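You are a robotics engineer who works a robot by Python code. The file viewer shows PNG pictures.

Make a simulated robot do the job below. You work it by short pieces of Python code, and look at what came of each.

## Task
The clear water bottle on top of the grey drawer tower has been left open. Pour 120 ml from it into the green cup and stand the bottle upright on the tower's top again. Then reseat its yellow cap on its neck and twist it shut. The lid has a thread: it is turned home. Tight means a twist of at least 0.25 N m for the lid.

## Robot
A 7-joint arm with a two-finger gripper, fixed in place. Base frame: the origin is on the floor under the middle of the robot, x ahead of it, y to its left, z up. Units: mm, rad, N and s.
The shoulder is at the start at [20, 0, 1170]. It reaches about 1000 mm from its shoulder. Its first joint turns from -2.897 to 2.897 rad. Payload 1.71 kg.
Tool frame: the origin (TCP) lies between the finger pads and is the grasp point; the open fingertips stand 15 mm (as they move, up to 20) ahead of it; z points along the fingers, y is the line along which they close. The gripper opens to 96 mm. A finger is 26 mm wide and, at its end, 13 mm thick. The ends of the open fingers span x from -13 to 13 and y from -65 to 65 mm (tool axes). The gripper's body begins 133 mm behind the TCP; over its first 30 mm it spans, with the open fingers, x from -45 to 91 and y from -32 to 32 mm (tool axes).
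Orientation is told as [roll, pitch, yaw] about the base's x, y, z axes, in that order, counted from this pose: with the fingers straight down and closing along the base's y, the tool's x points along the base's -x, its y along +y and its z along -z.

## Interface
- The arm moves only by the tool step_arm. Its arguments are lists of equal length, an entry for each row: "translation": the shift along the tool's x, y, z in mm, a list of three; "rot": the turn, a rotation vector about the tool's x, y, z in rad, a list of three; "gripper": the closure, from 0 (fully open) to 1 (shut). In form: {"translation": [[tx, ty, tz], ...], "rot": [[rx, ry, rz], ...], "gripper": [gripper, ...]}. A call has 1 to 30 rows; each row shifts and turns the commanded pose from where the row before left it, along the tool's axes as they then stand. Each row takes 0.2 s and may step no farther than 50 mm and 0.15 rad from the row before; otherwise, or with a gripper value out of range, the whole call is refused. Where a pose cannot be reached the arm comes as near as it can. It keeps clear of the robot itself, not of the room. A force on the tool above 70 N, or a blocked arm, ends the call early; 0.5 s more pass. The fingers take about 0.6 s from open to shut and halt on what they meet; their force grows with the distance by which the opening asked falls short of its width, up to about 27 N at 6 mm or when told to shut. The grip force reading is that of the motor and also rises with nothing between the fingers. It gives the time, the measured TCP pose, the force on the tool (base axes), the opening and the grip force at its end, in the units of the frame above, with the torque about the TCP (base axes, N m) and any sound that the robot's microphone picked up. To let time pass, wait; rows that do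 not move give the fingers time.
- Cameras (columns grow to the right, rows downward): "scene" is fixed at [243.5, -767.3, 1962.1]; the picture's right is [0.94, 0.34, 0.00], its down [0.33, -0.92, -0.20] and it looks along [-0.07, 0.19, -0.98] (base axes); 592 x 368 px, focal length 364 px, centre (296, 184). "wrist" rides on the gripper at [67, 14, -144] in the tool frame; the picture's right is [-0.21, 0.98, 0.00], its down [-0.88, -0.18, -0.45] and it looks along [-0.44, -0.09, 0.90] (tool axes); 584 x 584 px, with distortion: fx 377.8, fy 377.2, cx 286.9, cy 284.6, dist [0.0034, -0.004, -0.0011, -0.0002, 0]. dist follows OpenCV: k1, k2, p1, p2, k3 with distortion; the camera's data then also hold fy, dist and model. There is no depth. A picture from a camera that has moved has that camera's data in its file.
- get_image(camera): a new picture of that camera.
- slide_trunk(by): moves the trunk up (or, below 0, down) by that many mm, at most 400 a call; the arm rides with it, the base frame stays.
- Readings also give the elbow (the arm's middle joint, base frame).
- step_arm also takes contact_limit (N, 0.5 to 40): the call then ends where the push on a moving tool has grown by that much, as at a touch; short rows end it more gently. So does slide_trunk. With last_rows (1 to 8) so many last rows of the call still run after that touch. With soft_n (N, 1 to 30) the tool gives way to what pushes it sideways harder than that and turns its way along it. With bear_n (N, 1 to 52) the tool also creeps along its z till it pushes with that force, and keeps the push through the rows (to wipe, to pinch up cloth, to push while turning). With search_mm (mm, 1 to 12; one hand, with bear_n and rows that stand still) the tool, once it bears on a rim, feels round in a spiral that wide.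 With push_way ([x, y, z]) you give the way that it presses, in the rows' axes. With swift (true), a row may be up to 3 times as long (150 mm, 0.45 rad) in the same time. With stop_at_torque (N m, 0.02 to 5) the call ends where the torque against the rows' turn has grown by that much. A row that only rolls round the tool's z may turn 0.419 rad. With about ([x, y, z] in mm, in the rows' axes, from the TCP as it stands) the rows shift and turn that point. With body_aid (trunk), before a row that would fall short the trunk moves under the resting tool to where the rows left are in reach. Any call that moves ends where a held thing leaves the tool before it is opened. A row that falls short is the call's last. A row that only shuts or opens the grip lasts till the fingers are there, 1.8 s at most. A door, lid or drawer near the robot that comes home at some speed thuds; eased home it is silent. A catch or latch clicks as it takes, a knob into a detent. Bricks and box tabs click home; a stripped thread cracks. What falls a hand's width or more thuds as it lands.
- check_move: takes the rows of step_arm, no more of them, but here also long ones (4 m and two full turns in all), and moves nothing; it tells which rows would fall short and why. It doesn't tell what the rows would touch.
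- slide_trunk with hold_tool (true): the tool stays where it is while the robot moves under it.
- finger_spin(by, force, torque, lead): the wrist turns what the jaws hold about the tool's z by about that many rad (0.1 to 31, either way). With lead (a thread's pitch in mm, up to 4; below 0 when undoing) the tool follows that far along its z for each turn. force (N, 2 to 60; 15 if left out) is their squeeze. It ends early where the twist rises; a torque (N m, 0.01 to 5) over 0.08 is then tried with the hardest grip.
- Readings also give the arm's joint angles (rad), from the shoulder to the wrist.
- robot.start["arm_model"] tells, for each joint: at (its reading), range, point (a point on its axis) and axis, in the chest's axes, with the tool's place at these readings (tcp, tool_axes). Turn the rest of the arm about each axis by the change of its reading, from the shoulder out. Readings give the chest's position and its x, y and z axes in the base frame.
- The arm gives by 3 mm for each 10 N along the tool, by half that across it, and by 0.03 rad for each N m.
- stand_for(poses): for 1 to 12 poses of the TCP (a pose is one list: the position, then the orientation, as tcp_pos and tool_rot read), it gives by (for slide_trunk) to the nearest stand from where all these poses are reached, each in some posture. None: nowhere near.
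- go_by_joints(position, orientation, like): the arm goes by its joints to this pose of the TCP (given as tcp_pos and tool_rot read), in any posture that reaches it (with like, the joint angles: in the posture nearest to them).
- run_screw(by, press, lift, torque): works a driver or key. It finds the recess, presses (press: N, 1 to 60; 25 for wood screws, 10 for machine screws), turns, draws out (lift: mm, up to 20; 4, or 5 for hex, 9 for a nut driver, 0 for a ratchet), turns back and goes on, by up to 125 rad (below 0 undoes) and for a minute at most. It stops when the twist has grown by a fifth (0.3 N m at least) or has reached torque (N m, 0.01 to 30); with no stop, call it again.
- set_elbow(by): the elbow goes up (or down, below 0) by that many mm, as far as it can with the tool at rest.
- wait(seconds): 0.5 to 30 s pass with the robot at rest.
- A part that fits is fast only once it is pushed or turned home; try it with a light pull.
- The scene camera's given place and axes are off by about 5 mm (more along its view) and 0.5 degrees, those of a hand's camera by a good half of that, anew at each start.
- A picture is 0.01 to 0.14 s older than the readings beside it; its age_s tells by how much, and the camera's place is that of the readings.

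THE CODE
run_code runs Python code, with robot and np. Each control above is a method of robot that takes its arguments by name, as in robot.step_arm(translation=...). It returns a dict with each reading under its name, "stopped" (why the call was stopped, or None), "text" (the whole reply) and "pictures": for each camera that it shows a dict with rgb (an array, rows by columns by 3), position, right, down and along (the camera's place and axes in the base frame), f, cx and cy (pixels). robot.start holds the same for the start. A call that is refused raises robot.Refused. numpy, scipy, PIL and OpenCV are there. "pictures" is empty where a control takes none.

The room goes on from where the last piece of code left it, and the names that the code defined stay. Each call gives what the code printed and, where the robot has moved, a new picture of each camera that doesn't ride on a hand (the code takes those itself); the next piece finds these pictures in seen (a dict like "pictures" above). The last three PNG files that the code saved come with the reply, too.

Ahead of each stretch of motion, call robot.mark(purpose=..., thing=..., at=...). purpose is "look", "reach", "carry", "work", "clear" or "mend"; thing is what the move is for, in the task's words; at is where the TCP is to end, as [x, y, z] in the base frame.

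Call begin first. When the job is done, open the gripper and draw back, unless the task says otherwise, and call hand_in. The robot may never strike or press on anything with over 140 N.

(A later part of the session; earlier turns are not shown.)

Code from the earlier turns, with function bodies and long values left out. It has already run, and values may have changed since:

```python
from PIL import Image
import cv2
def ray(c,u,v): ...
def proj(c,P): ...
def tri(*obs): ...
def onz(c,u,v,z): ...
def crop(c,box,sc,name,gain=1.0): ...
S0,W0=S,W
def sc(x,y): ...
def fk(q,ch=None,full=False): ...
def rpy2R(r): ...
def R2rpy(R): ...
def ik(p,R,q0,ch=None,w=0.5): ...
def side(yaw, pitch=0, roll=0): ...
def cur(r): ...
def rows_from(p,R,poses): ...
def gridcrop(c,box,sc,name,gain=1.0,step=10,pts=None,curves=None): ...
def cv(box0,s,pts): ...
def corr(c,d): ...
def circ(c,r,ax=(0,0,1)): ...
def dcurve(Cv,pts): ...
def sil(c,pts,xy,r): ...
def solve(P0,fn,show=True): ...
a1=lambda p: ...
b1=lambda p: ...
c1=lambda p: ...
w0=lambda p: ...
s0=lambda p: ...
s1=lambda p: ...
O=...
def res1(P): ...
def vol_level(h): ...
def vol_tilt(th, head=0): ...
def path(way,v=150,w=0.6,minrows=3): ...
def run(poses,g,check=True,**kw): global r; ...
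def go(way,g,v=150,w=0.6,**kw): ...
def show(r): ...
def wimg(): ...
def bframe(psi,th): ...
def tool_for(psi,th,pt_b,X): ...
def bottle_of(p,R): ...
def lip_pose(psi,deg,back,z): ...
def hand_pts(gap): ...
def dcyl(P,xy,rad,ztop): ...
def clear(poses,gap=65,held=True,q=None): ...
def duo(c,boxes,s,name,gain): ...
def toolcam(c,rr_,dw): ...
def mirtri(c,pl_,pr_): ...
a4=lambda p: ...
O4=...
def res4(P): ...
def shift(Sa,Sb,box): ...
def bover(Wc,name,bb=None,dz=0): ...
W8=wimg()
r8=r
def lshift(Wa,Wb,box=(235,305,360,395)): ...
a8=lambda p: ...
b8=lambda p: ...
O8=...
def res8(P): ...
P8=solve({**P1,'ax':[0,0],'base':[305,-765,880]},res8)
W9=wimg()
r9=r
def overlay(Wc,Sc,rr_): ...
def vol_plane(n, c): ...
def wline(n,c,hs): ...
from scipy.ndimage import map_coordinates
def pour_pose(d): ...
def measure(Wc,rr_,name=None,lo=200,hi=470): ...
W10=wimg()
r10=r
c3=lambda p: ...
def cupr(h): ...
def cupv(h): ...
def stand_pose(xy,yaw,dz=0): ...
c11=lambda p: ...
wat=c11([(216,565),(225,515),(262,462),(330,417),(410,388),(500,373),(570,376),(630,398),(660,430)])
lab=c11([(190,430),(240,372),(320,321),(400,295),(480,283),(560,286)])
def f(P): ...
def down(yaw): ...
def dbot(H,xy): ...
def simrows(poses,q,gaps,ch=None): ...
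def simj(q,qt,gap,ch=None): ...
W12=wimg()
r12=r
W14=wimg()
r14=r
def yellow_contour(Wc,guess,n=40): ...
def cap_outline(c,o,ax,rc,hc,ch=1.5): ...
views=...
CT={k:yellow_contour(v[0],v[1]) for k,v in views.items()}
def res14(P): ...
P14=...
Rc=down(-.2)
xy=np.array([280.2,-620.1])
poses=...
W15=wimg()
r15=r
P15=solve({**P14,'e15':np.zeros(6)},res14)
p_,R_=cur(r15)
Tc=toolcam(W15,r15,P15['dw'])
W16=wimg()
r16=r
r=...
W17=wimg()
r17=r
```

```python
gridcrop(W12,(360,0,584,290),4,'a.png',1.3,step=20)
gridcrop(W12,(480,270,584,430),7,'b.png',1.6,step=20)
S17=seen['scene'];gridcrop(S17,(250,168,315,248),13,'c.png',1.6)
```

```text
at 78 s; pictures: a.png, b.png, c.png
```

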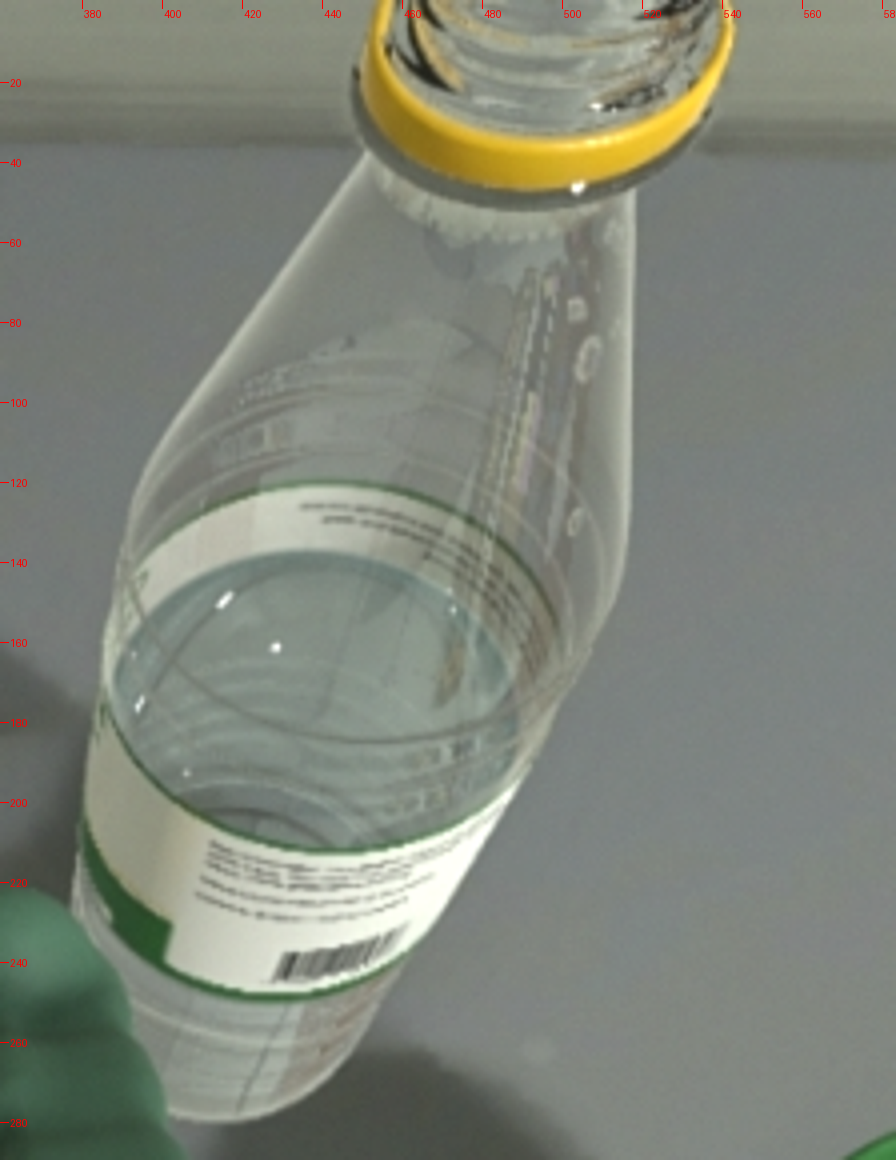

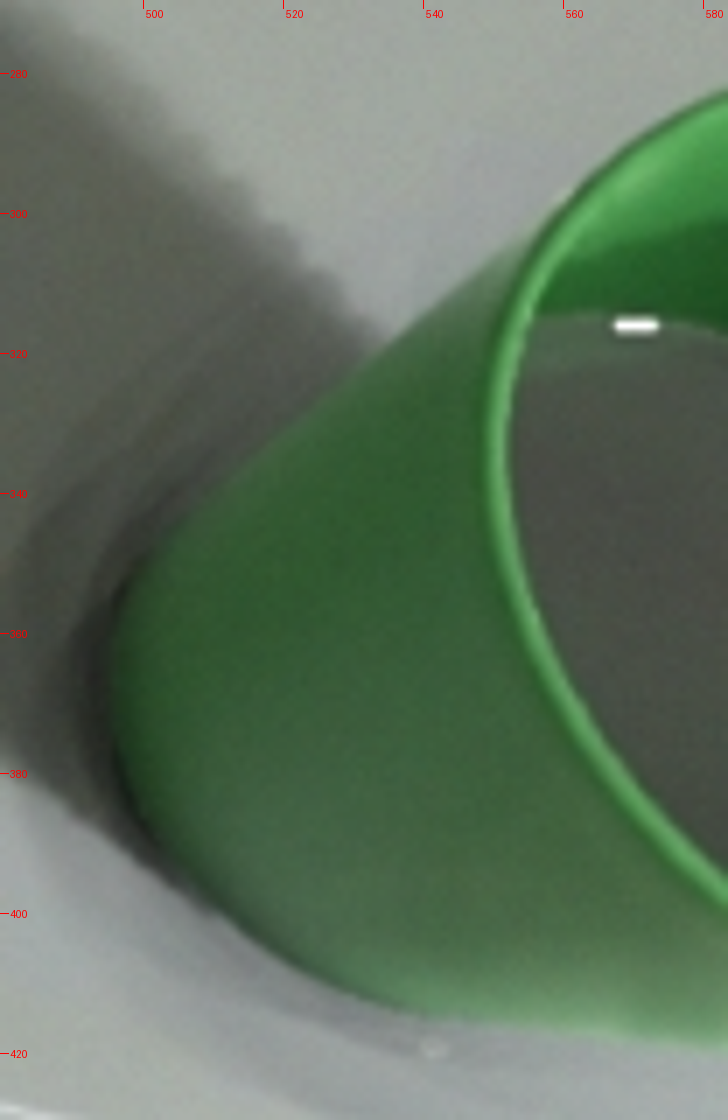

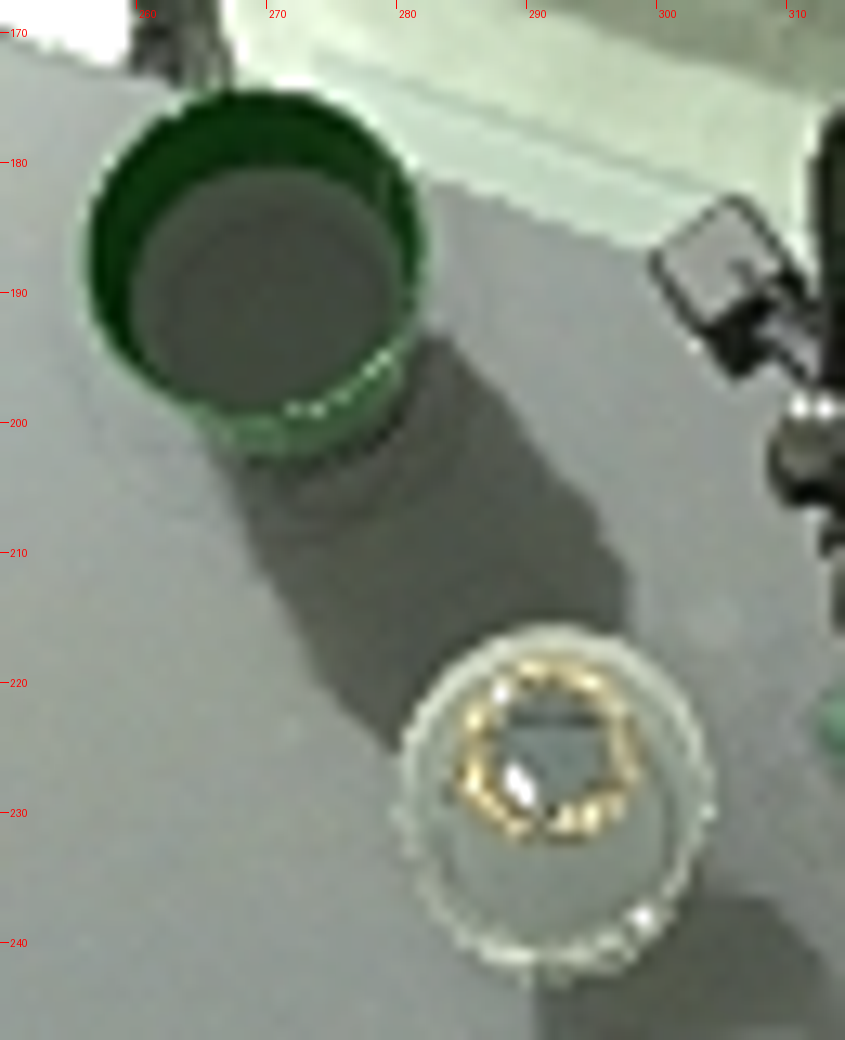

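```python
a12=lambda p:cv((360,0),4,p);b12=lambda p:cv((480,270),7,p);s17=lambda p:cv((250,168),13,p)
O12=dict(ring=a12([(380,30),(392,75),(430,116),(490,141),(560,148),(630,135),(690,100),(725,50)]),
 labtop=a12([(108,705),(145,765),(200,812),(270,842),(340,848),(420,838),(485,805)]),labfar=a12([(160,540),(230,500),(330,479),(420,490),(500,540),(548,610)]),
 labbot=a12([(85,870),(120,935),(180,978),(270,1000),(340,992),(395,968)]),water=a12([(117,668),(160,608),(230,565),(320,549),(400,566),(470,612),(515,680)]),
 base=a12([(175,1117),(230,1122),(290,1103),(340,1065)]),
 cup=b12([(727,88),(640,135),(560,210),(505,305),(486,430),(497,560),(545,700),(620,820),(720,925)]),cupb=b12([(135,580),(112,680),(135,800),(210,905),(310,980)]),
 cupw=b12([(540,316),(590,314),(680,322),(725,333)]),
 cupwS=s17([(130,300),(150,230),(200,183),(265,166),(335,180),(385,235),(402,290)]),ringS=s17([(455,750),(548,652),(640,748),(548,843)]))
def resall(P):
    o=res14(P);zt_=P['zt'];s=corr(S0,P['ds']);cam=lambda k:corr(corr(views[k][0],P['dw']),P['e'+k])
    o['ps']=P['ds']/np.array([5,5,8,8.7,8.7,8.7]);o['touch']=np.array([(zt_-880.3)/1.0])
    A0,A1,A4,A12=cam('0'),cam('1'),cam('4'),cam('12')
    def C(c,xy,z,r_,pts,w=1.5): return w*dcurve(proj(c,circ([xy[0],xy[1],z],r_)),pts)*min(1,2.5/np.sqrt(len(pts)))
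    b_=P['b'];b4=P['b4'];b2=P['b2'];cu=P['cup']
    for k,z,r_ in (('lip','zlip','rlip'),('ringtop','zring','rring'),('water','zw','rw'),('labtop','zl1','rb'),('labbot','zl0','rb')): o['1'+k]=C(A1,b_,P[z],P[r_],O[k])
    for k,z,r_ in (('ring','zring','rring'),('water','zw','rw'),('labtop','zl1','rb'),('labbot','zl0','rb')): o['4'+k]=C(A4,b4,P[z],P[r_],O4[k],1.0)
    o['body']=sil(A1,O['body'],b_,P['rb']);o['base']=C(A1,b_,zt_+2,P['rbase'],O['base'])
    for k,z,r_ in (('ring','zring','rring'),('water','zw2','rw2'),('labtop','zl1','rb'),('labfar','zl1','rb'),('labbot','zl0','rb')): o['12'+k]=C(A12,b2,P[z],P[r_],O12[k],1.0)
    o['12base']=C(A12,b2,zt_+2,P['rbase'],O12['base'])
    o['b4']=(P['b4']-P['b']-[0.2,2.7])/1.0
    o['cup0']=C(A0,cu,P['zcup'],P['rcup'],O['cup0']);o['cup1']=C(A1,cu,P['zcup'],P['rcup'],O['cup1']);o['cupS']=C(s,cu,P['zcup'],P['rcup'],O['cupS']);o['cup12']=C(A12,cu,P['zcup'],P['rcup'],O12['cup'])
    o['cupb']=C(A0,cu,zt_+1,P['rcupb'],O['cupb0']);o['cupb12']=C(A12,cu,zt_+1,P['rcupb'],O12['cupb'])
    rin=P['rcupb']+(P['rcup']-P['rcupb'])*(P['zcw']-zt_)/(P['zcup']-zt_)-1.6
    o['cw']=C(A12,cu,P['zcw'],rin,O12['cupw']);o['cwS']=C(s,cu,P['zcw'],rin,O12['cupwS'])
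    o['cS']=C(s,P['cap'],zt_+P['hc']-1,P['rc']+0.8,O['capS']);o['bodyS']=C(s,b_,P['zw']-8,P['rb']+1,O['bodyS']);o['ringS']=C(s,b_,P['zring'],P['rring']+1.5,O['ringS']);o['ringS2']=C(s,b2,P['zring'],P['rring']+1.5,O12['ringS'])
    for k,ps_ in (('sa',s0([(540,456)])),('sb',s0([(838,638)]))): o['S'+k]=proj(s,[*P[k],zt_])-ps_
    # held bottle
    A=corr(W8,P['dw']);ax=np.array([P['ax'][0]*1e-3,P['ax'][1]*1e-3,1]);ax/=np.linalg.norm(ax);base=np.array(P['base'])
    Ch=lambda h,r_,pts,a=ax:0.7*dcurve(proj(A,circ(base+h*ax,r_,a)),pts)*min(1,2.5/np.sqrt(len(pts)));up=np.array([0,0,1.])
    o['w8']=Ch(P['zw']-zt_,P['rw'],O8['water'],up);o['lt8']=Ch(P['zl1']-zt_,P['rb'],O8['labtop']);o['lb8']=Ch(P['zl0']-zt_,P['rb'],O8['labbot']);o['b8']=Ch(2,P['rbase'],O8['base'])
    o['w11']=Ch(P['zw2']-zt_,P['rw2'],wat,up);o['l11']=Ch(P['zl1']-zt_,P['rb'],lab)
    o['z0']=np.array([base[2]-zt_-7.1])
    return o
PA=solve({**P15,**{k:P8[k] for k in ('ds','b','cup','zlip','rlip','zring','rring','zw','rw','zl1','zl0','rb','zcup','rcup','rcupb','ax','base')},'b4':[302,-764],'b2':[211,-688],'zw2':979,'rw2':30,'rbase':28,'zcw':927},resall)
```

```text
dw [ 1.3 -2.5  0.4  0.6 -0.4  2.2] +- [0.6 0.6 1.3 2.2 2.3 2.9]
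cap [ 279.4 -619.5] +- [0.7 0.5]
zt 879.7 +- 0.9
rc 15.2 +- 0.2
hc 13.8 +- 0.8
sa [ 225.4 -627.1] +- [0.8 0.7]
sb [ 337.7 -650.7] +- [0.9 0.8]
cor [ 372.8 -551.4] +- [1.2 0.9]
e0 [ 0.1 -0.1 -0.   1.4  0.7 -1.4] +- [0.6 0.6 0.6 1.9 1.8 2.7]
e1 [-0.2  0.1  0.2 -1.4  0.1  1.2] +- [0.5 0.5 0.4 2.  2.2 2.1]
e4 [-0.  -0.2 -0.5  1.7 -0.5  0. ] +- [0.5 0.5 0.4 2.2 2.4 2.5]
e12 [ 0.3  0.   0.5 -0.3  0.4 -0.1] +- [0.5 0.5 0.5 2.  2.  2.3]
e13 [ 0.   0.1  0.1 -1.  -0.2  0.7] +- [0.5 0.5 0.6 2.3 2.3 2.8]
e14 [ 0.1  0.   0.1 -0.1  0.3 -0.1] +- [0.5 0.5 0.5 2.5 2.5 2.8]
e15 [-0.1  0.1 -0.  -0.5 -0.3  0. ] +- [0.5 0.5 0.6 2.6 2.6 3. ]
ds [ 2.8  0.5 -1.2 10.1  3.1 -2.7] +- [3.6 3.8 4.8 3.8 3.6 4.8]
b [ 299.  -763.6] +- [0.9 0.9]
cup [ 109.8 -598.9] +- [0.9 0.8]
zlip 1092.1 +- 1.0
rlip 12.5 +- 0.3
zring 1080.9 +- 1.0
rring 15.1 +- 0.2
zw 1018.8 +- 0.9
rw 29.0 +- 0.2
zl1 991.8 +- 0.9
zl0 942.3 +- 1.0
rb 32.1 +- 0.2
zcup 980.1 +- 1.1
rcup 37.1 +- 0.2
rcupb 28.5 +- 0.4
ax [20.4  1.1] +- [5.  4.5]
base [ 300.6 -762.7  885.7] +- [0.9 0.8 0.9]
b4 [ 299.8 -761.5] +- [1.1 1. ]
b2 [ 209.4 -686.5] +- [0.8 0.8]
zw2 979.0 +- 1.1
rw2 29.9 +- 0.5
rbase 30.9 +- 0.5
zcw 929.4 +- 1.4
{'pw': 0.51, 'e0': 0.29, 'c0': 0.17, 'sa0': 0.12, 'sb0': 0.11, 'cor0': 0.79, 'e1': 0.31, 'c1': 0.09, 'sa1': 0.21, 'sb1': 0.12, 'e4': 0.43, 'c4': 0.11, 'e12': 0.42, 'c12': 0.12, 'e13': 0.2, 'c13': 0.1, 'sa13': 0.09, 'sb13': 0.12, 'cor13': 0.58, 'e14': 0.08, 'c14': 0.14, 'sa14': 0.26, 'sb14': 0.1, 'cor14': 0.2, 'e15': 0.13, 'c15': 0.19, 'ps': 0.56, 'touch': 0.55, '1lip': 0.76, '1ringtop': 0.52, '1water': 0.41, '1labtop': 0.4, '1labbot': 0.51, '4ring': 0.99, '4water': 0.73, '4labtop': 0.49, '4labbot': 0.23, 'body': 0.37, 'base': 0.28, '12ring': 0.63, '12water': 0.36, '12labtop': 0.48, '12labfar': 0.93, '12labbot': 0.61, '12base':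 0.48, 'b4': 0.62, 'cup0': 0.37, 'cup1': 0.06, 'cupS': 0.31, 'cup12': 0.88, 'cupb': 0.46, 'cupb12': 0.27, 'cw': 0.13, 'cwS': 0.45, 'cS': 0.63, 'bodyS': 0.29, 'ringS': 0.79, 'ringS2': 0.81, 'Ssa': 0.33, 'Ssb': 0.37, 'w8': 0.51, 'lt8': 0.78, 'lb8': 0.57, 'b8': 0.65, 'w11': 0.5, 'l11': 0.81, 'z0': 1.11}
at 78 s; pictures: none, as the robot has not moved
```

```python
zt=879.7;PBm=np.array(PA['b2']);DW=PA['dw']
robot.mark(purpose='carry',thing='yellow cap',at=[209,-686,1113])
r=robot.slide_trunk(by=130);show(r)
p_,R_=cur(r);YAW0=1.3
wc=[(np.array([274,-623,1118.]),down(0.3)),(np.array([243,-654,1147.]),down(0.9)),(np.array([*PBm,1143.]),down(YAW0))]
plc=path([cur(r)]+wc,v=130,w=0.7)
ch=np.array(r['chest position']);OFF=fk(np.array(r['joint angles']),ch)[0]-p_
def dbot(H,xy):
    rad=np.interp(H[:,2]-zt,[0,131,190,193,212.5],[32.3,32.3,13,17,14]);a=np.maximum(np.hypot(H[:,0]-xy[0],H[:,1]-xy[1])-rad,0);return np.hypot(a,np.maximum(H[:,2]-zt-212.5,0)).min()
_=simrows(plc,np.array(r['joint angles']),[31],ch)
T,Ro=rows_from(p_,R_,plc);print(np.abs(Ro).max(),robot.check_move(translation=T,rot=Ro,gripper=[1]*len(T))['text'])
```

```text
{'t': 80.5, 'stopped': None, 'tcp_pos': [280.4, -618.2, 1041.0], 'tool_rot': [0.001, 0.001, -0.203], 'wrist_force': [-0.5, -0.3, -0.1], 'torque': [-0.04, -0.01, 0.0], 'finger_gap': 30.8, 'grip_force': 27.1, 'joint angles': [1.077, 1.059, -0.251, 1.157, 0.288, 0.955, -1.169], 'elbow': [188.3, -333.0, 1464.7]}
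[ 280. -618. 1048.] 31 bottle 38 cup 130 xmax 335 [ 1.07  1.05 -0.26  1.15  0.27  0.97 -1.19] [ 192. -328. 1468.]
[ 280. -618. 1060.] 31 bottle 42 cup 136 xmax 334 [ 1.07  1.03 -0.25  1.15  0.25  0.99 -1.24] [ 189. -326. 1475.]
[ 279. -619. 1074.] 31 bottle 48 cup 141 xmax 333 [ 1.08  1.01 -0.23  1.14  0.23  1.01 -1.3 ] [ 185. -324. 1483.]
[ 278. -620. 1090.] 31 bottle 51 cup 148 xmax 332 [ 1.09  0.99 -0.21  1.13  0.21  1.04 -1.39] [ 180. -322. 1490.]
[ 276. -621. 1106.] 31 bottle 52 cup 154 xmax 331 [ 1.11  0.97 -0.19  1.12  0.18  1.06 -1.48] [ 174. -320. 1497.]
[ 274. -623. 1118.] 31 bottle 54 cup 159 xmax 329 [ 1.13  0.96 -0.17  1.11  0.15  1.09 -1.59] [ 169. -320. 1502.]
[ 270. -626. 1127.] 31 bottle 55 cup 162 xmax 325 [ 1.15  0.95 -0.14  1.09  0.13  1.11 -1.71] [ 163. -321. 1504.]
[ 265. -632. 1135.] 31 bottle 54 cup 164 xmax 321 [ 1.17  0.95 -0.11  1.06  0.1   1.13 -1.83] [ 155. -324. 1504.]
[ 257. -640. 1142.] 31 bottle 51 cup 165 xmax 314 [ 1.2   0.96 -0.09  1.03  0.08  1.16 -1.96] [ 148. -329. 1502.]
[ 249. -648. 1146.] 31 bottle 46 cup 166 xmax 305 [ 1.23  0.97 -0.06  0.99  0.05  1.19 -2.08] [ 140. -334. 1497.]
[ 242. -655. 1147.] 31 bottle 40 cup 165 xmax 296 [ 1.25  0.99 -0.04  0.95  0.03  1.21 -2.21] [ 134. -340. 1491.]
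[ 234. -663. 1147.] 31 bottle 36 cup 164 xmax 288 [ 1.28  1.   -0.01  0.91  0.01  1.23 -2.32] [ 127. -345. 1485.]
[ 226. -671. 1146.] 31 bottle 34 cup 162 xmax 279 [ 1.3   1.02  0.    0.87 -0.    1.25 -2.42] [ 122. -351. 1477.]
[ 218. -678. 1145.] 31 bottle 33 cup 160 xmax 272 [ 1.32  1.04  0.02  0.83 -0.02  1.27 -2.51] [ 117. -356. 1470.]
[ 213. -683. 1144.] 31 bottle 32 cup 158 xmax 267 [ 1.33  1.06  0.03  0.8  -0.03  1.28 -2.57] [ 113. -360. 1464.]
[ 209. -687. 1143.] 31 bottle 32 cup 157 xmax 264 [ 1.34  1.07  0.04  0.78 -0.03  1.29 -2.61] [ 111. -362. 1459.]
0.128613930181575 every row is in reach
at 80 s; pictures: scene
```

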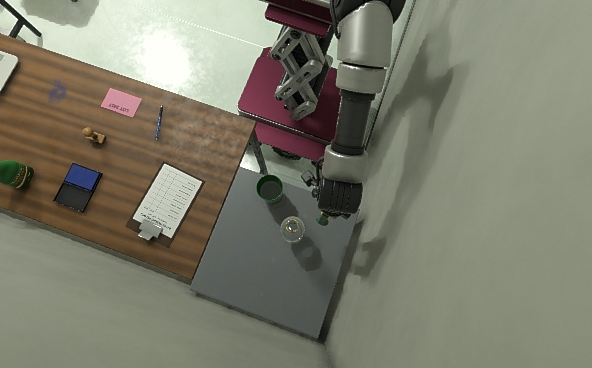

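```python
run(plc,1);print(r['text'])
W18=wimg();r18=r
A=corr(W18,DW)
gridcrop(W18,(190,140,390,350),5,'a.png',1.2,step=20,curves=[proj(A,circ([*PBm,z_],r_))[::4] for z_,r_ in ((PA['zlip'],12.5),(PA['zring'],15.1))])
gridcrop(W18,(0,0,584,584),2,'b.png',1.2,step=50)
```

```text
t: 84.0
tcp_pos: [206.9, -685.6, 1142.8]
tool_rot: [0.0, -0.001, 1.296]
wrist_force: [-0.7, 0.2, -0.4]
torque: [-0.04, -0.05, 0.0]
finger_gap: 30.8
grip_force: 26.8
joint angles: [1.356, 1.066, 0.065, 0.794, -0.044, 1.278, -2.611]
elbow: [100.0, -361.3, 1462.5]
joints allow a turn about the tool's z of: [5.934, -0.524]
trunk travel left (down, up): [-380.0, 6.0]
chest position: [22.5, -0.5, 1300.3]
chest axes: [[0.9999, 0.0, -0.0164], [0.0, 1.0, 0.0001], [0.0164, -0.0001, 0.9999]]
at 84 s; pictures: scene, a.png, b.png
```

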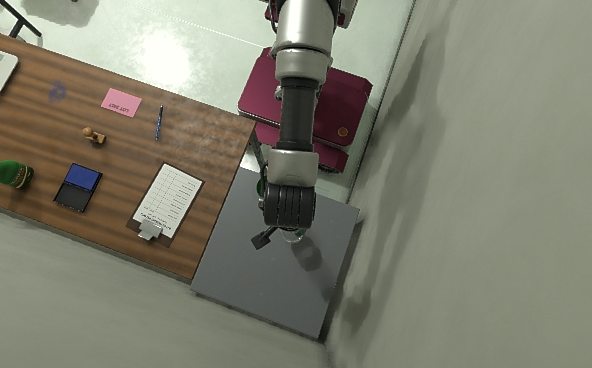

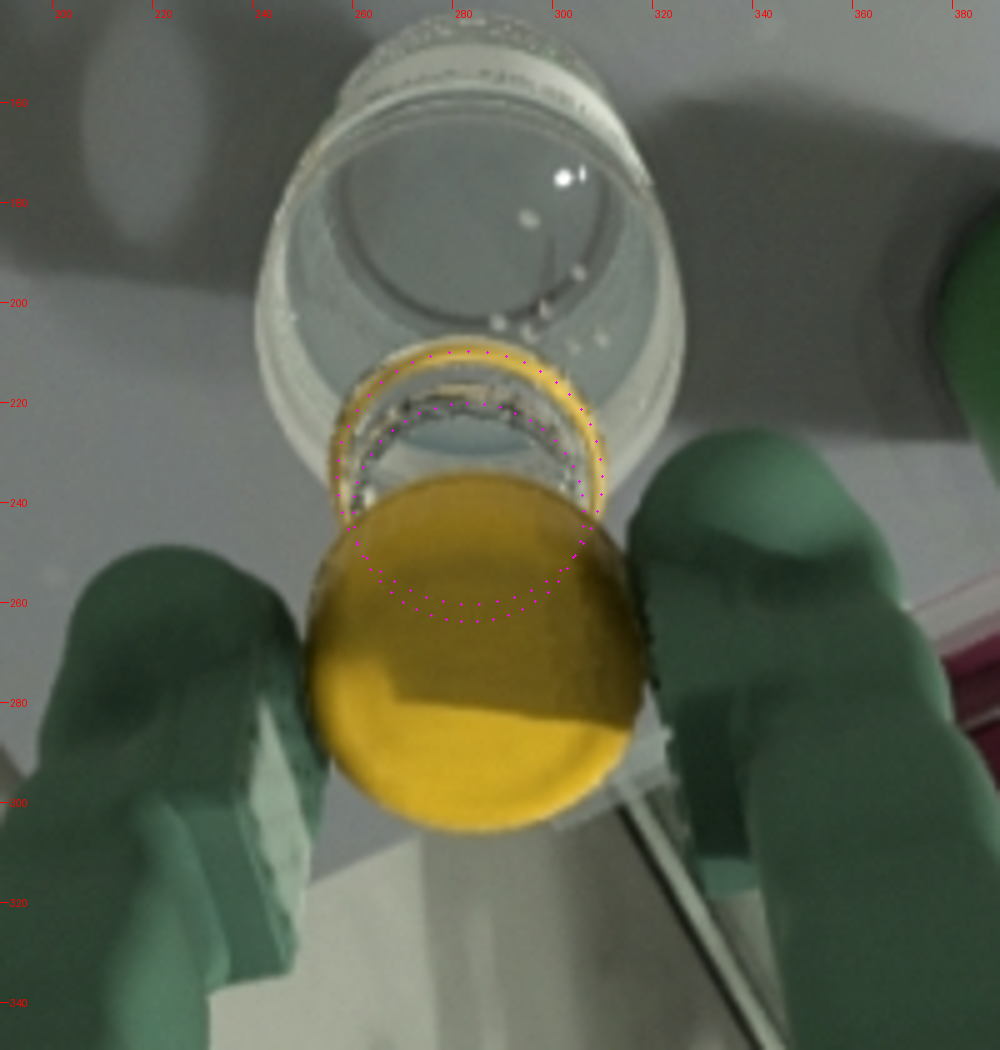

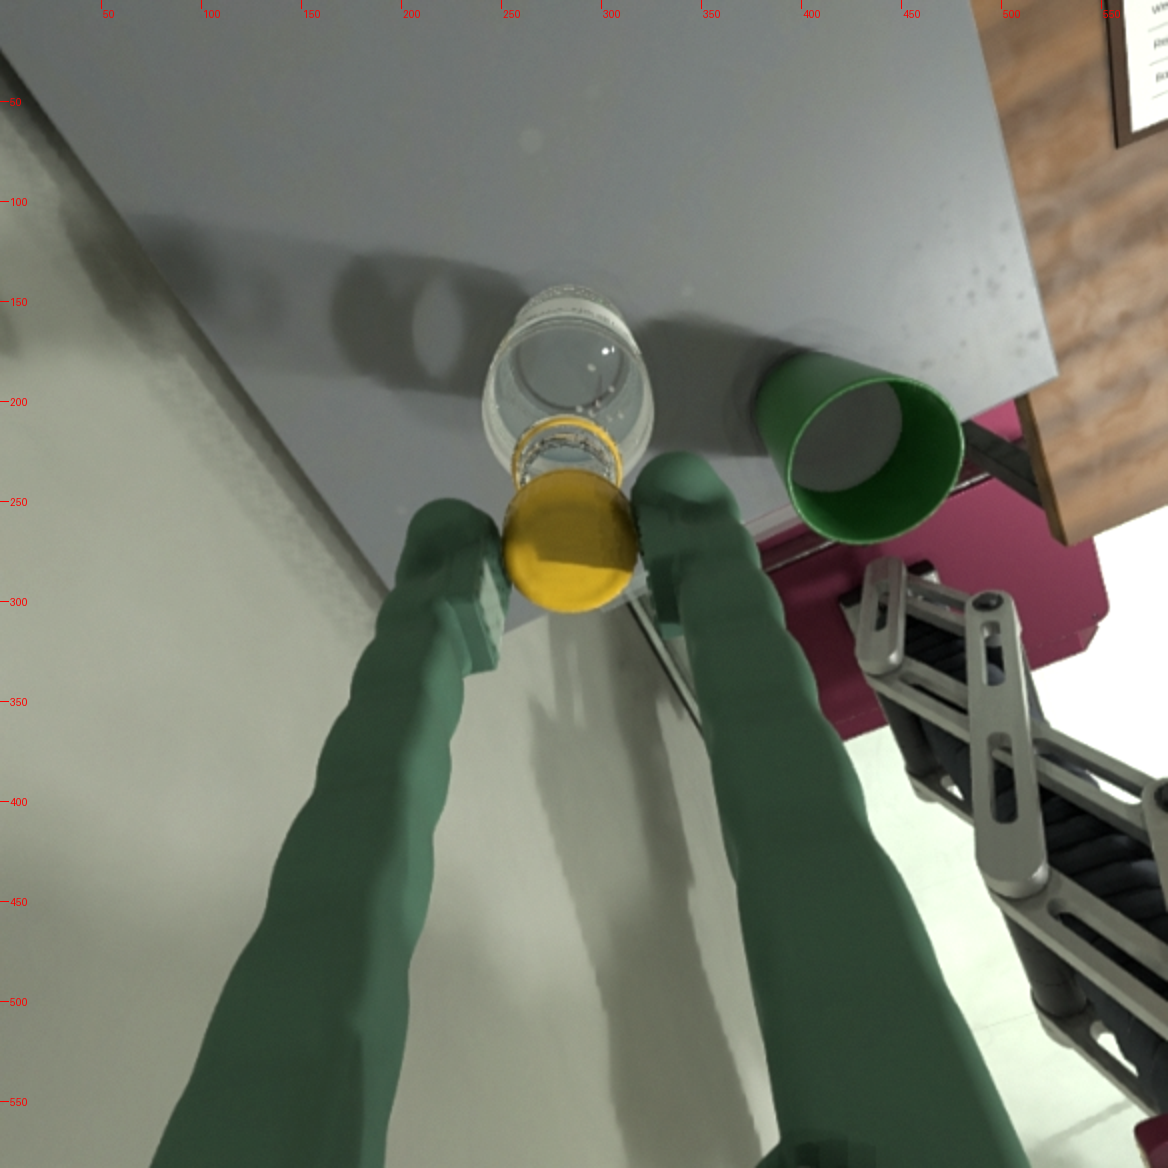

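```python
Tc=toolcam(W17,r17,DW);ct=yellow_contour(W17,(284,270))
Pc=solve(dict(c=[0,0],t=[0,0]),lambda P:dict(a=dcurve(cap_outline(Tc,np.r_[P['c'],20.9],np.array([P['t'][0]*1e-3,P['t'][1]*1e-3,-1]),PA['rc'],PA['hc']),ct),t=P['t']/10))
CAPT=np.r_[Pc['c'],20.9]
c18=lambda p:cv((190,140),5,p)
ringo=c18([(331,470),(338,430),(362,392),(400,361),(440,347),(470,344),(510,350),(555,376),(590,416),(606,465)])
Tn=toolcam(W18,r18,DW);zr=cur(r18)[0][2]-(PA['zring']-2.5)
Pn=solve(dict(c=[0,0],r=15.3),lambda P:dict(a=dcurve(cap_outline(Tn,np.r_[P['c'],zr+1.5],(0,0,-1),P['r'],4,0.5),ringo)))
p_,R_=cur(r18);print('neck',p_+R_@np.r_[Pn['c'],zr],'cap',p_+R_@CAPT)
def top_view(c,name=None):
    X,Y=np.meshgrid(np.arange(-20,200,0.5),np.arange(-540,-720,-0.5));uv=proj(c,np.c_[X.ravel(),Y.ravel(),np.full(X.size,zt)]).astype(np.float32)
    I=cv2.remap(c['rgb'],uv[:,0].reshape(X.shape),uv[:,1].reshape(X.shape),cv2.INTER_CUBIC).astype(np.float32)
    return np.clip((I-cv2.GaussianBlur(I,(0,0),20))*6+128,0,255).astype(np.uint8)
Image.fromarray(np.vstack([np.hstack([top_view(corr(W0,DW)),top_view(corr(W18,DW))]),np.hstack([top_view(corr(S0,PA['ds'])),top_view(corr(S17,PA['ds']))])])).save('a.png')
```

```text
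c [-0.2  0.2] +- [0.1 0.1]
t [-0.6  2.9] +- [9.9 9.4]
{'a': 0.53, 't': 0.21}
c [-0.7 -3.1] +- [0.6 0.3]
r 15.9 +- 0.4
{'a': 0.16}
neck [ 210.11  -685.667 1078.367] cap [ 206.758 -685.33  1121.9  ]
at 84 s; pictures: a.png
```

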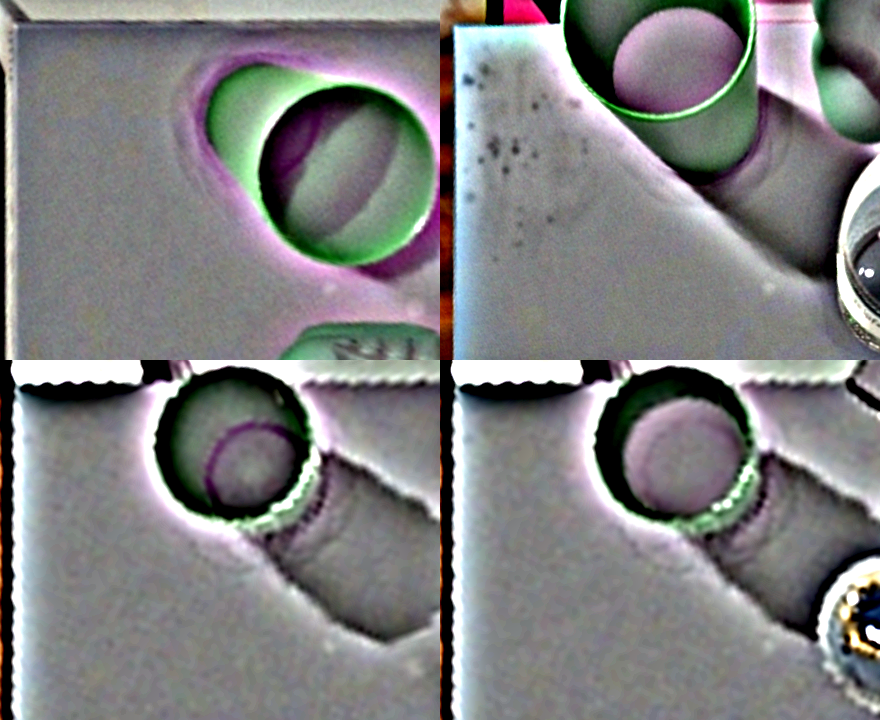

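```python
NK=np.array([210.1,-685.7]);Rk=down(YAW0)
tgt=np.r_[NK,1117.]-(Rk@CAPT)*[1,1,0]
go([(np.r_[tgt[:2],1130],Rk),(tgt,Rk)],1,v=35);show(r)
W19=wimg();r19=r
A=corr(W19,DW)
gridcrop(W19,(225,195,345,315),8,'a.png',1.4,step=10,curves=[proj(A,circ([*NK,PA['zring']-4],15.9))[::4]])
print('cap',cur(r)[0]+cur(r)[1]@CAPT)
```

```text
{'t': 85.4, 'stopped': None, 'tcp_pos': [211.6, -686.3, 1117.9], 'tool_rot': [0.002, 0.002, 1.306], 'wrist_force': [-0.7, -0.9, -0.1], 'torque': [0.01, 0.01, -0.02], 'finger_gap': 30.8, 'grip_force': 26.4, 'joint angles': [1.353, 1.094, 0.066, 0.808, -0.049, 1.236, -2.611], 'elbow': [106.2, -365.5, 1452.4]}
cap [ 211.399 -686.081 1097.   ]
at 85 s; pictures: scene, a.png
```

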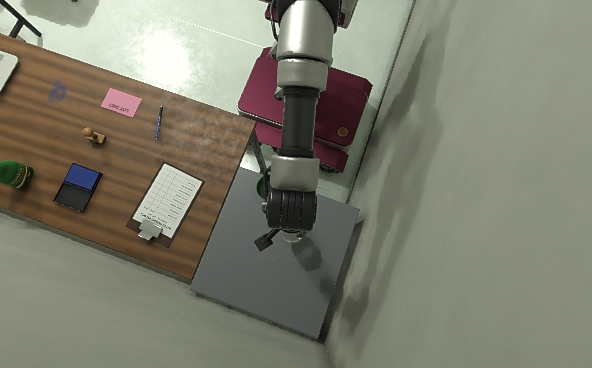

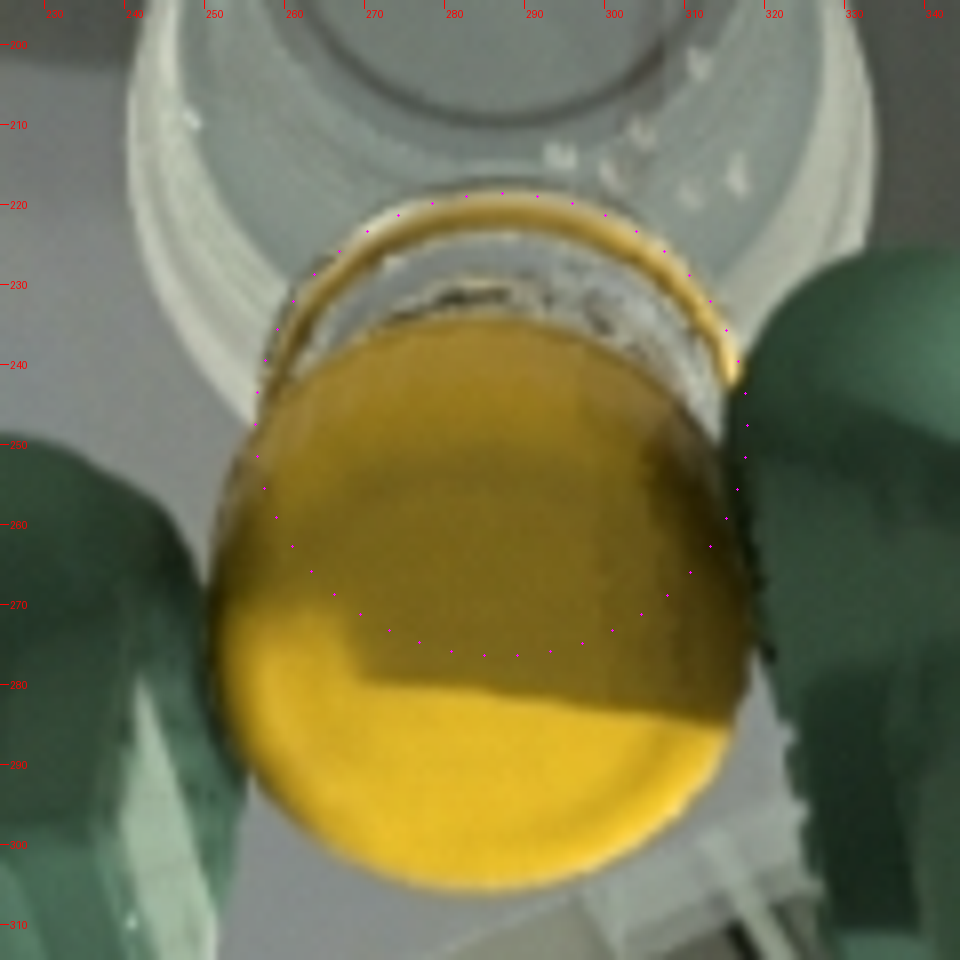

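```python
tg=np.r_[NK,0]-(Rk@CAPT)*[1,1,0]
robot.mark(purpose='carry',thing='yellow cap',at=[210,-686,1107])
run([(tg+[0,0,z_],Rk) for z_ in (1117,1116,1114.5,1113,1111.5,1110,1108.5,1107,1105.5,1104,1102.5,1101)],1,contact_limit=3);print(r['text'])
W20=wimg();r20=r
A=corr(W20,DW)
gridcrop(W20,(225,195,345,315),8,'a.png',1.4,step=10,curves=[proj(A,circ([*NK,PA['zring']-4],15.9))[::4]])
print('cap',cur(r)[0]+cur(r)[1]@CAPT)
```

```text
t: 87.3
tcp_pos: [211.9, -687.4, 1113.2]
tool_rot: [-0.003, 0.0, 1.297]
wrist_force: [-0.3, 0.0, 0.5]
torque: [0.0, 0.0, 0.0]
finger_gap: 30.8
grip_force: 27.1
joint angles: [1.358, 1.1, 0.07, 0.813, -0.044, 1.227, -2.608]
elbow: [101.5, -365.6, 1451.8]
joints allow a turn about the tool's z of: [5.934, -0.524]
trunk travel left (down, up): [-381.0, 5.0]
chest position: [22.5, -0.1, 1300.3]
chest axes: [[0.9999, 0.0, -0.0164], [0.0, 1.0, -0.0002], [0.0164, 0.0002, 0.9999]]
stopped in row 7: the force on the tool changed by as much as was asked; the commanded pose now lies on the row's line, as far along as the tool got
cap [ 211.813 -687.167 1092.299]
at 87 s; pictures: scene, a.png
```

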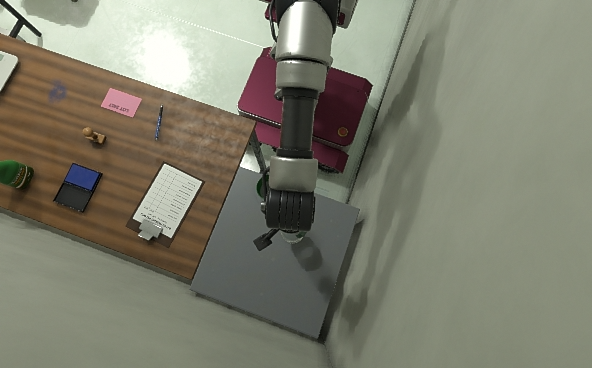

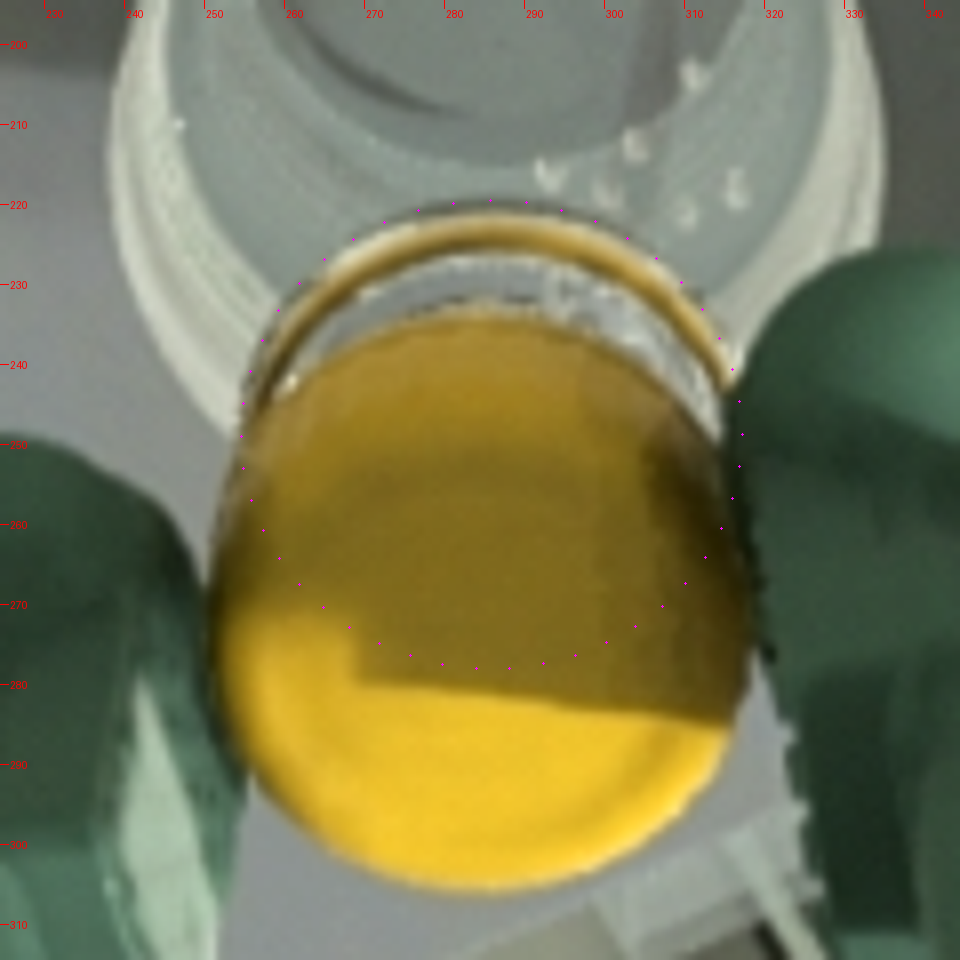

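```python
def ring_pts(Wc,c0,rad,angs):
    I=Wc['rgb'].astype(np.float32);Yb=cv2.GaussianBlur((I[...,0]+I[...,1])/2-I[...,2],(0,0),0.5);out=[]
    for a in np.radians(angs):
        t=np.arange(rad-4.5,rad+4.5,0.1);u=c0[0]+t*np.sin(a);v=c0[1]-t*np.cos(a);y=map_coordinates(Yb,[v,u],order=1)
        w_=np.clip(y-0.5*(y.max()+y.min()),0,None);out.append([(u*w_).sum()/w_.sum(),(v*w_).sum()/w_.sum()])
    return np.array(out)
def neck_fit(Wc,rr_,rfix=None,angs=np.arange(-58,60,6)):
    T=toolcam(Wc,rr_,DW);zr=cur(rr_)[0][2]-(PA['zring']-1.2);c=cur(rr_)[1].T@(np.r_[NK,0]-cur(rr_)[0]);c=c[:2]
    for it in range(2):
        uv=proj(T,circ([*c,zr],15.2));c0=np.array([uv[:,0].mean(),0]);rad=np.ptp(uv[:,0])/2;c0[1]=uv[:,1].min()+rad
        pts=ring_pts(Wc,c0,rad,angs)
        P=solve(dict(c=c,r=15.2),lambda P:dict(a=dcurve(proj(T,circ([*P['c'],zr],P['r'])),pts),r=np.array([(P['r']-(rfix or P['r']))*30])),False);c=P['c']
    return c,P['r'],pts
for Wc,rr_ in ((W18,r18),(W19,r19),(W20,r20)):
    c,rad,pts=neck_fit(Wc,rr_,15.1);print(c,rad,neck_fit(Wc,rr_)[:2],'offset in tool',c-CAPT[:2],'base',cur(rr_)[1]@np.r_[c-CAPT[:2],0])
gridcrop(W20,(225,195,345,315),8,'a.png',1.4,step=10,curves=[pts])
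```

```text
[-0.174 -3.168] 15.100070700825315 (array([-0.212, -3.175]), np.float64(15.132848779391635)) offset in tool [ 0.027 -3.378] base [ 3.244 -0.942 -0.   ]
[-0.106  1.401] 15.096349695538205 (array([3.031, 0.958]), np.float64(13.870645066476811)) offset in tool [0.094 1.191] base [-1.174  0.221  0.003]
[-1.855  2.876] 15.094898073401998 (array([-1.268,  2.616]), np.float64(14.743118387350739)) offset in tool [-1.654  2.666] base [-2.12   2.313 -0.008]
at 87 s; pictures: a.png
```

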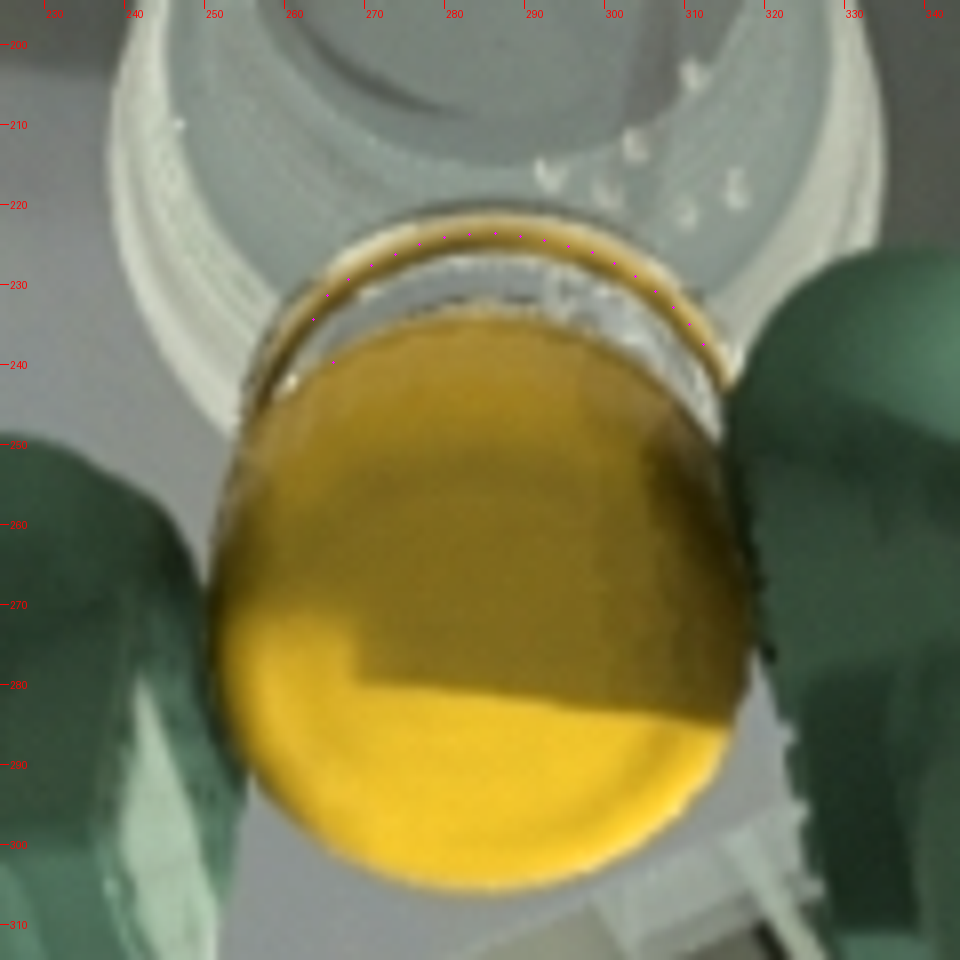

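```python
for Wc,rr_ in ((W18,r18),(W19,r19),(W20,r20)):
    c,rad,pts=neck_fit(Wc,rr_,15.1,np.arange(-36,58,4));print('offset in tool',c-CAPT[:2],'base',cur(rr_)[1]@np.r_[c-CAPT[:2],0],'neck',cur(rr_)[0]+cur(rr_)[1]@np.r_[c,35])
gridcrop(W20,(225,195,345,315),8,'a.png',1.4,step=10,curves=[pts])
```

```text
offset in tool [ 0.022 -3.378] base [ 3.245 -0.938 -0.   ] neck [ 210.007 -686.254 1107.8  ]
offset in tool [ 0.198 -0.188] base [ 0.129 -0.24   0.   ] neck [ 211.493 -686.341 1082.9  ]
offset in tool [-1.416  2.214] base [-1.749  1.962 -0.007] neck [ 210.105 -685.216 1078.193]
at 87 s; pictures: a.png
```

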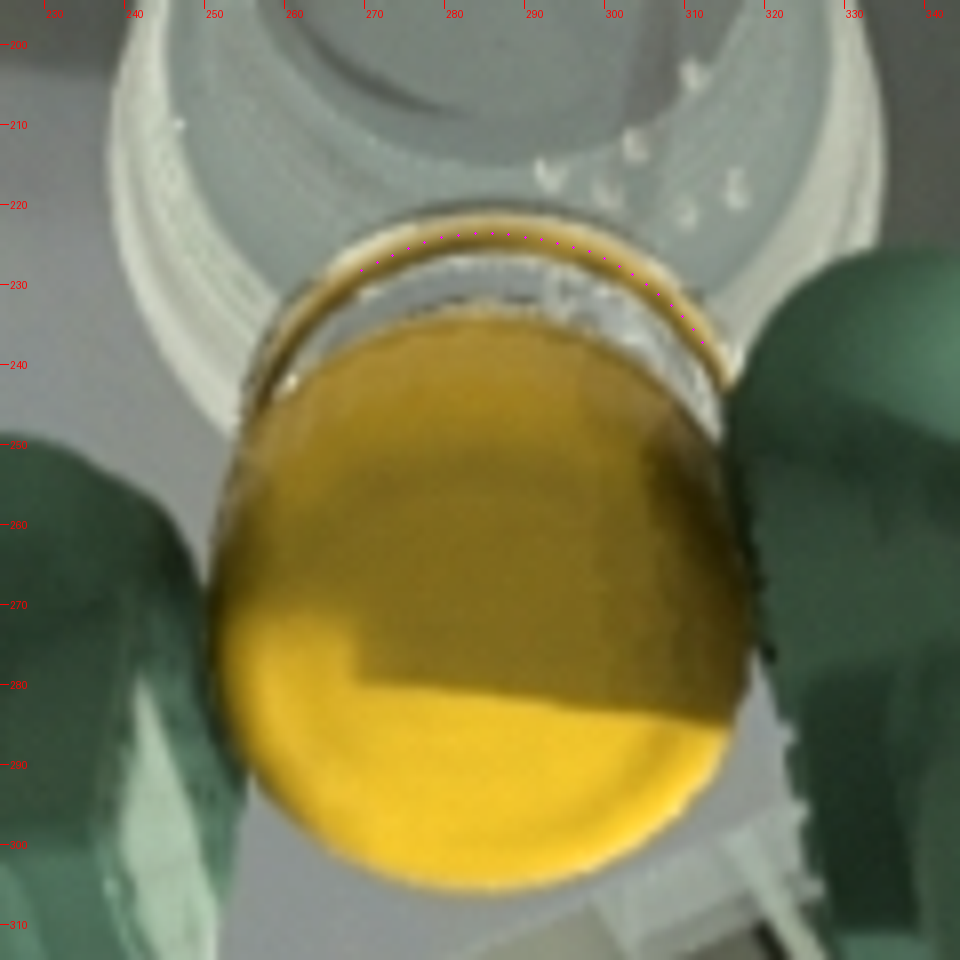

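```python
Ts=[toolcam(a,b_,np.zeros(6)) for a,b_ in ((W0,robot.start),(W8,r8),(W9,r9),(W10,r10),(W12,r12),(W14,r14),(W15,r15),(W16,r16),(W17,r17),(W18,r18),(W19,r19),(W20,r20))]
for T in Ts: print(T['position'],T['along'],T['right'])
TC=dict(Ts[1])
for k in ('position','right','down','along'): TC[k]=np.mean([T[k] for T in Ts[1:4]],0)
TC=corr(TC,DW)
ct=yellow_contour(W17,(284,270))
Pc=solve(dict(c=[0,0]),lambda P:dict(a=dcurve(cap_outline(TC,np.r_[P['c'],20.9],np.array([0,0,-1.]),PA['rc'],PA['hc']),ct)));CAPT=np.r_[Pc['c'],20.9]
def neck_fit(Wc,ztcp,c=(0,0),angs=np.arange(-36,58,4)):
    T=TC;zr=ztcp-(PA['zring']-1.2);c=np.array(c,float)
    for it in range(2):
        uv=proj(T,circ([*c,zr],15.2));c0=np.array([uv[:,0].mean(),0]);rad=np.ptp(uv[:,0])/2;c0[1]=uv[:,1].min()+rad
        pts=ring_pts(Wc,c0,rad,angs)
        P=solve(dict(c=c),lambda P:dict(a=dcurve(proj(T,circ([*P['c'],zr],15.1)),pts)),False);c=P['c']
    return c,pts
for Wc,rr_,c in ((W18,r18,(0,-3)),(W19,r19,(0,0)),(W20,r20,(0,0))):
    c,pts=neck_fit(Wc,cur(rr_)[0][2],c);print('offset in tool',c-CAPT[:2],'base',cur(rr_)[1]@np.r_[c-CAPT[:2],0])
print(robot.get_image(camera='wrist')['pictures']['wrist']['position'],W20['position'])
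```

```text
[  66.457   14.037 -142.878] [-0.438 -0.091  0.894] [-0.207  0.978 -0.002]
[  66.689   14.287 -143.6  ] [-0.437 -0.093  0.895] [-0.204  0.979  0.002]
[  68.585   13.536 -145.22 ] [-0.436 -0.091  0.895] [-0.208  0.978 -0.002]
[  67.271   12.444 -144.751] [-0.435 -0.091  0.896] [-0.207  0.978 -0.001]
[  67.803   13.691 -144.367] [-0.436 -0.091  0.895] [-0.206  0.978 -0.001]
[  67.558   14.897 -143.701] [-0.434 -0.093  0.896] [-0.206  0.979  0.002]
[  67.419   13.077 -143.365] [-0.434 -0.092  0.896] [-0.208  0.978 -0.   ]
[  66.997   15.028 -143.085] [-0.437 -0.092  0.895] [-0.207  0.978 -0.001]
[  66.923   14.067 -144.619] [-0.435 -0.091  0.896] [-0.204  0.979 -0.   ]
[  66.406   11.991 -144.666] [-0.432 -0.091  0.897] [-0.205  0.979  0.001]
[  66.503   14.452 -143.839] [-0.435 -0.093  0.896] [-0.208  0.978  0.001]
[  65.875   15.55  -144.647] [-0.44  -0.092  0.893] [-0.206  0.979 -0.   ]
c [ 0.3 -0.6] +- [0.1 0.1]
{'a': 0.53}
offset in tool [-0.299 -1.251] base [ 1.285 -0.052  0.   ]
offset in tool [0.384 1.542] base [-1.589  0.033  0.004]
offset in tool [0.598 1.047] base [-1.17  -0.293 -0.003]
[ 178.7 -746.5 1257.8] [ 178.7 -746.5 1257.8]
at 87 s; pictures: none, as the robot has not moved
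```

```python
T=[[0.25,0.6,0],[0.25,0.6,0],[0,0,0.3]]+[[0,0,1.2]]*8
r=robot.step_arm(translation=T,rot=[[0,0,0]]*len(T),gripper=[1]*len(T),contact_limit=4);print(r['text'])
W21=wimg();r21=r
c,pts=neck_fit(W21,cur(r)[0][2],(0.5,0),np.arange(-24,50,4));print('offset',c-CAPT[:2])
gridcrop(W21,(225,195,345,315),8,'a.png',1.4,step=10,curves=[pts])
```

```text
t: 90.2
tcp_pos: [210.1, -686.1, 1106.6]
tool_rot: [-0.001, 0.0, 1.297]
wrist_force: [0.1, 1.2, 0.3]
torque: [0.02, 0.06, -0.01]
finger_gap: 30.8
grip_force: 26.9
joint angles: [1.358, 1.108, 0.07, 0.813, -0.045, 1.218, -2.608]
elbow: [100.0, -367.3, 1446.9]
joints allow a turn about the tool's z of: [5.934, -0.524]
trunk travel left (down, up): [-381.0, 5.0]
chest position: [22.6, -0.2, 1300.3]
chest axes: [[0.9999, 0.0, -0.0165], [0.0, 1.0, -0.0002], [0.0165, 0.0002, 0.9999]]
stopped in row 11: the force on the tool changed by as much as was asked; the commanded pose now lies on the row's line, as far along as the tool got
offset [-0.596 -0.728]
at 90 s; pictures: scene, a.png
```

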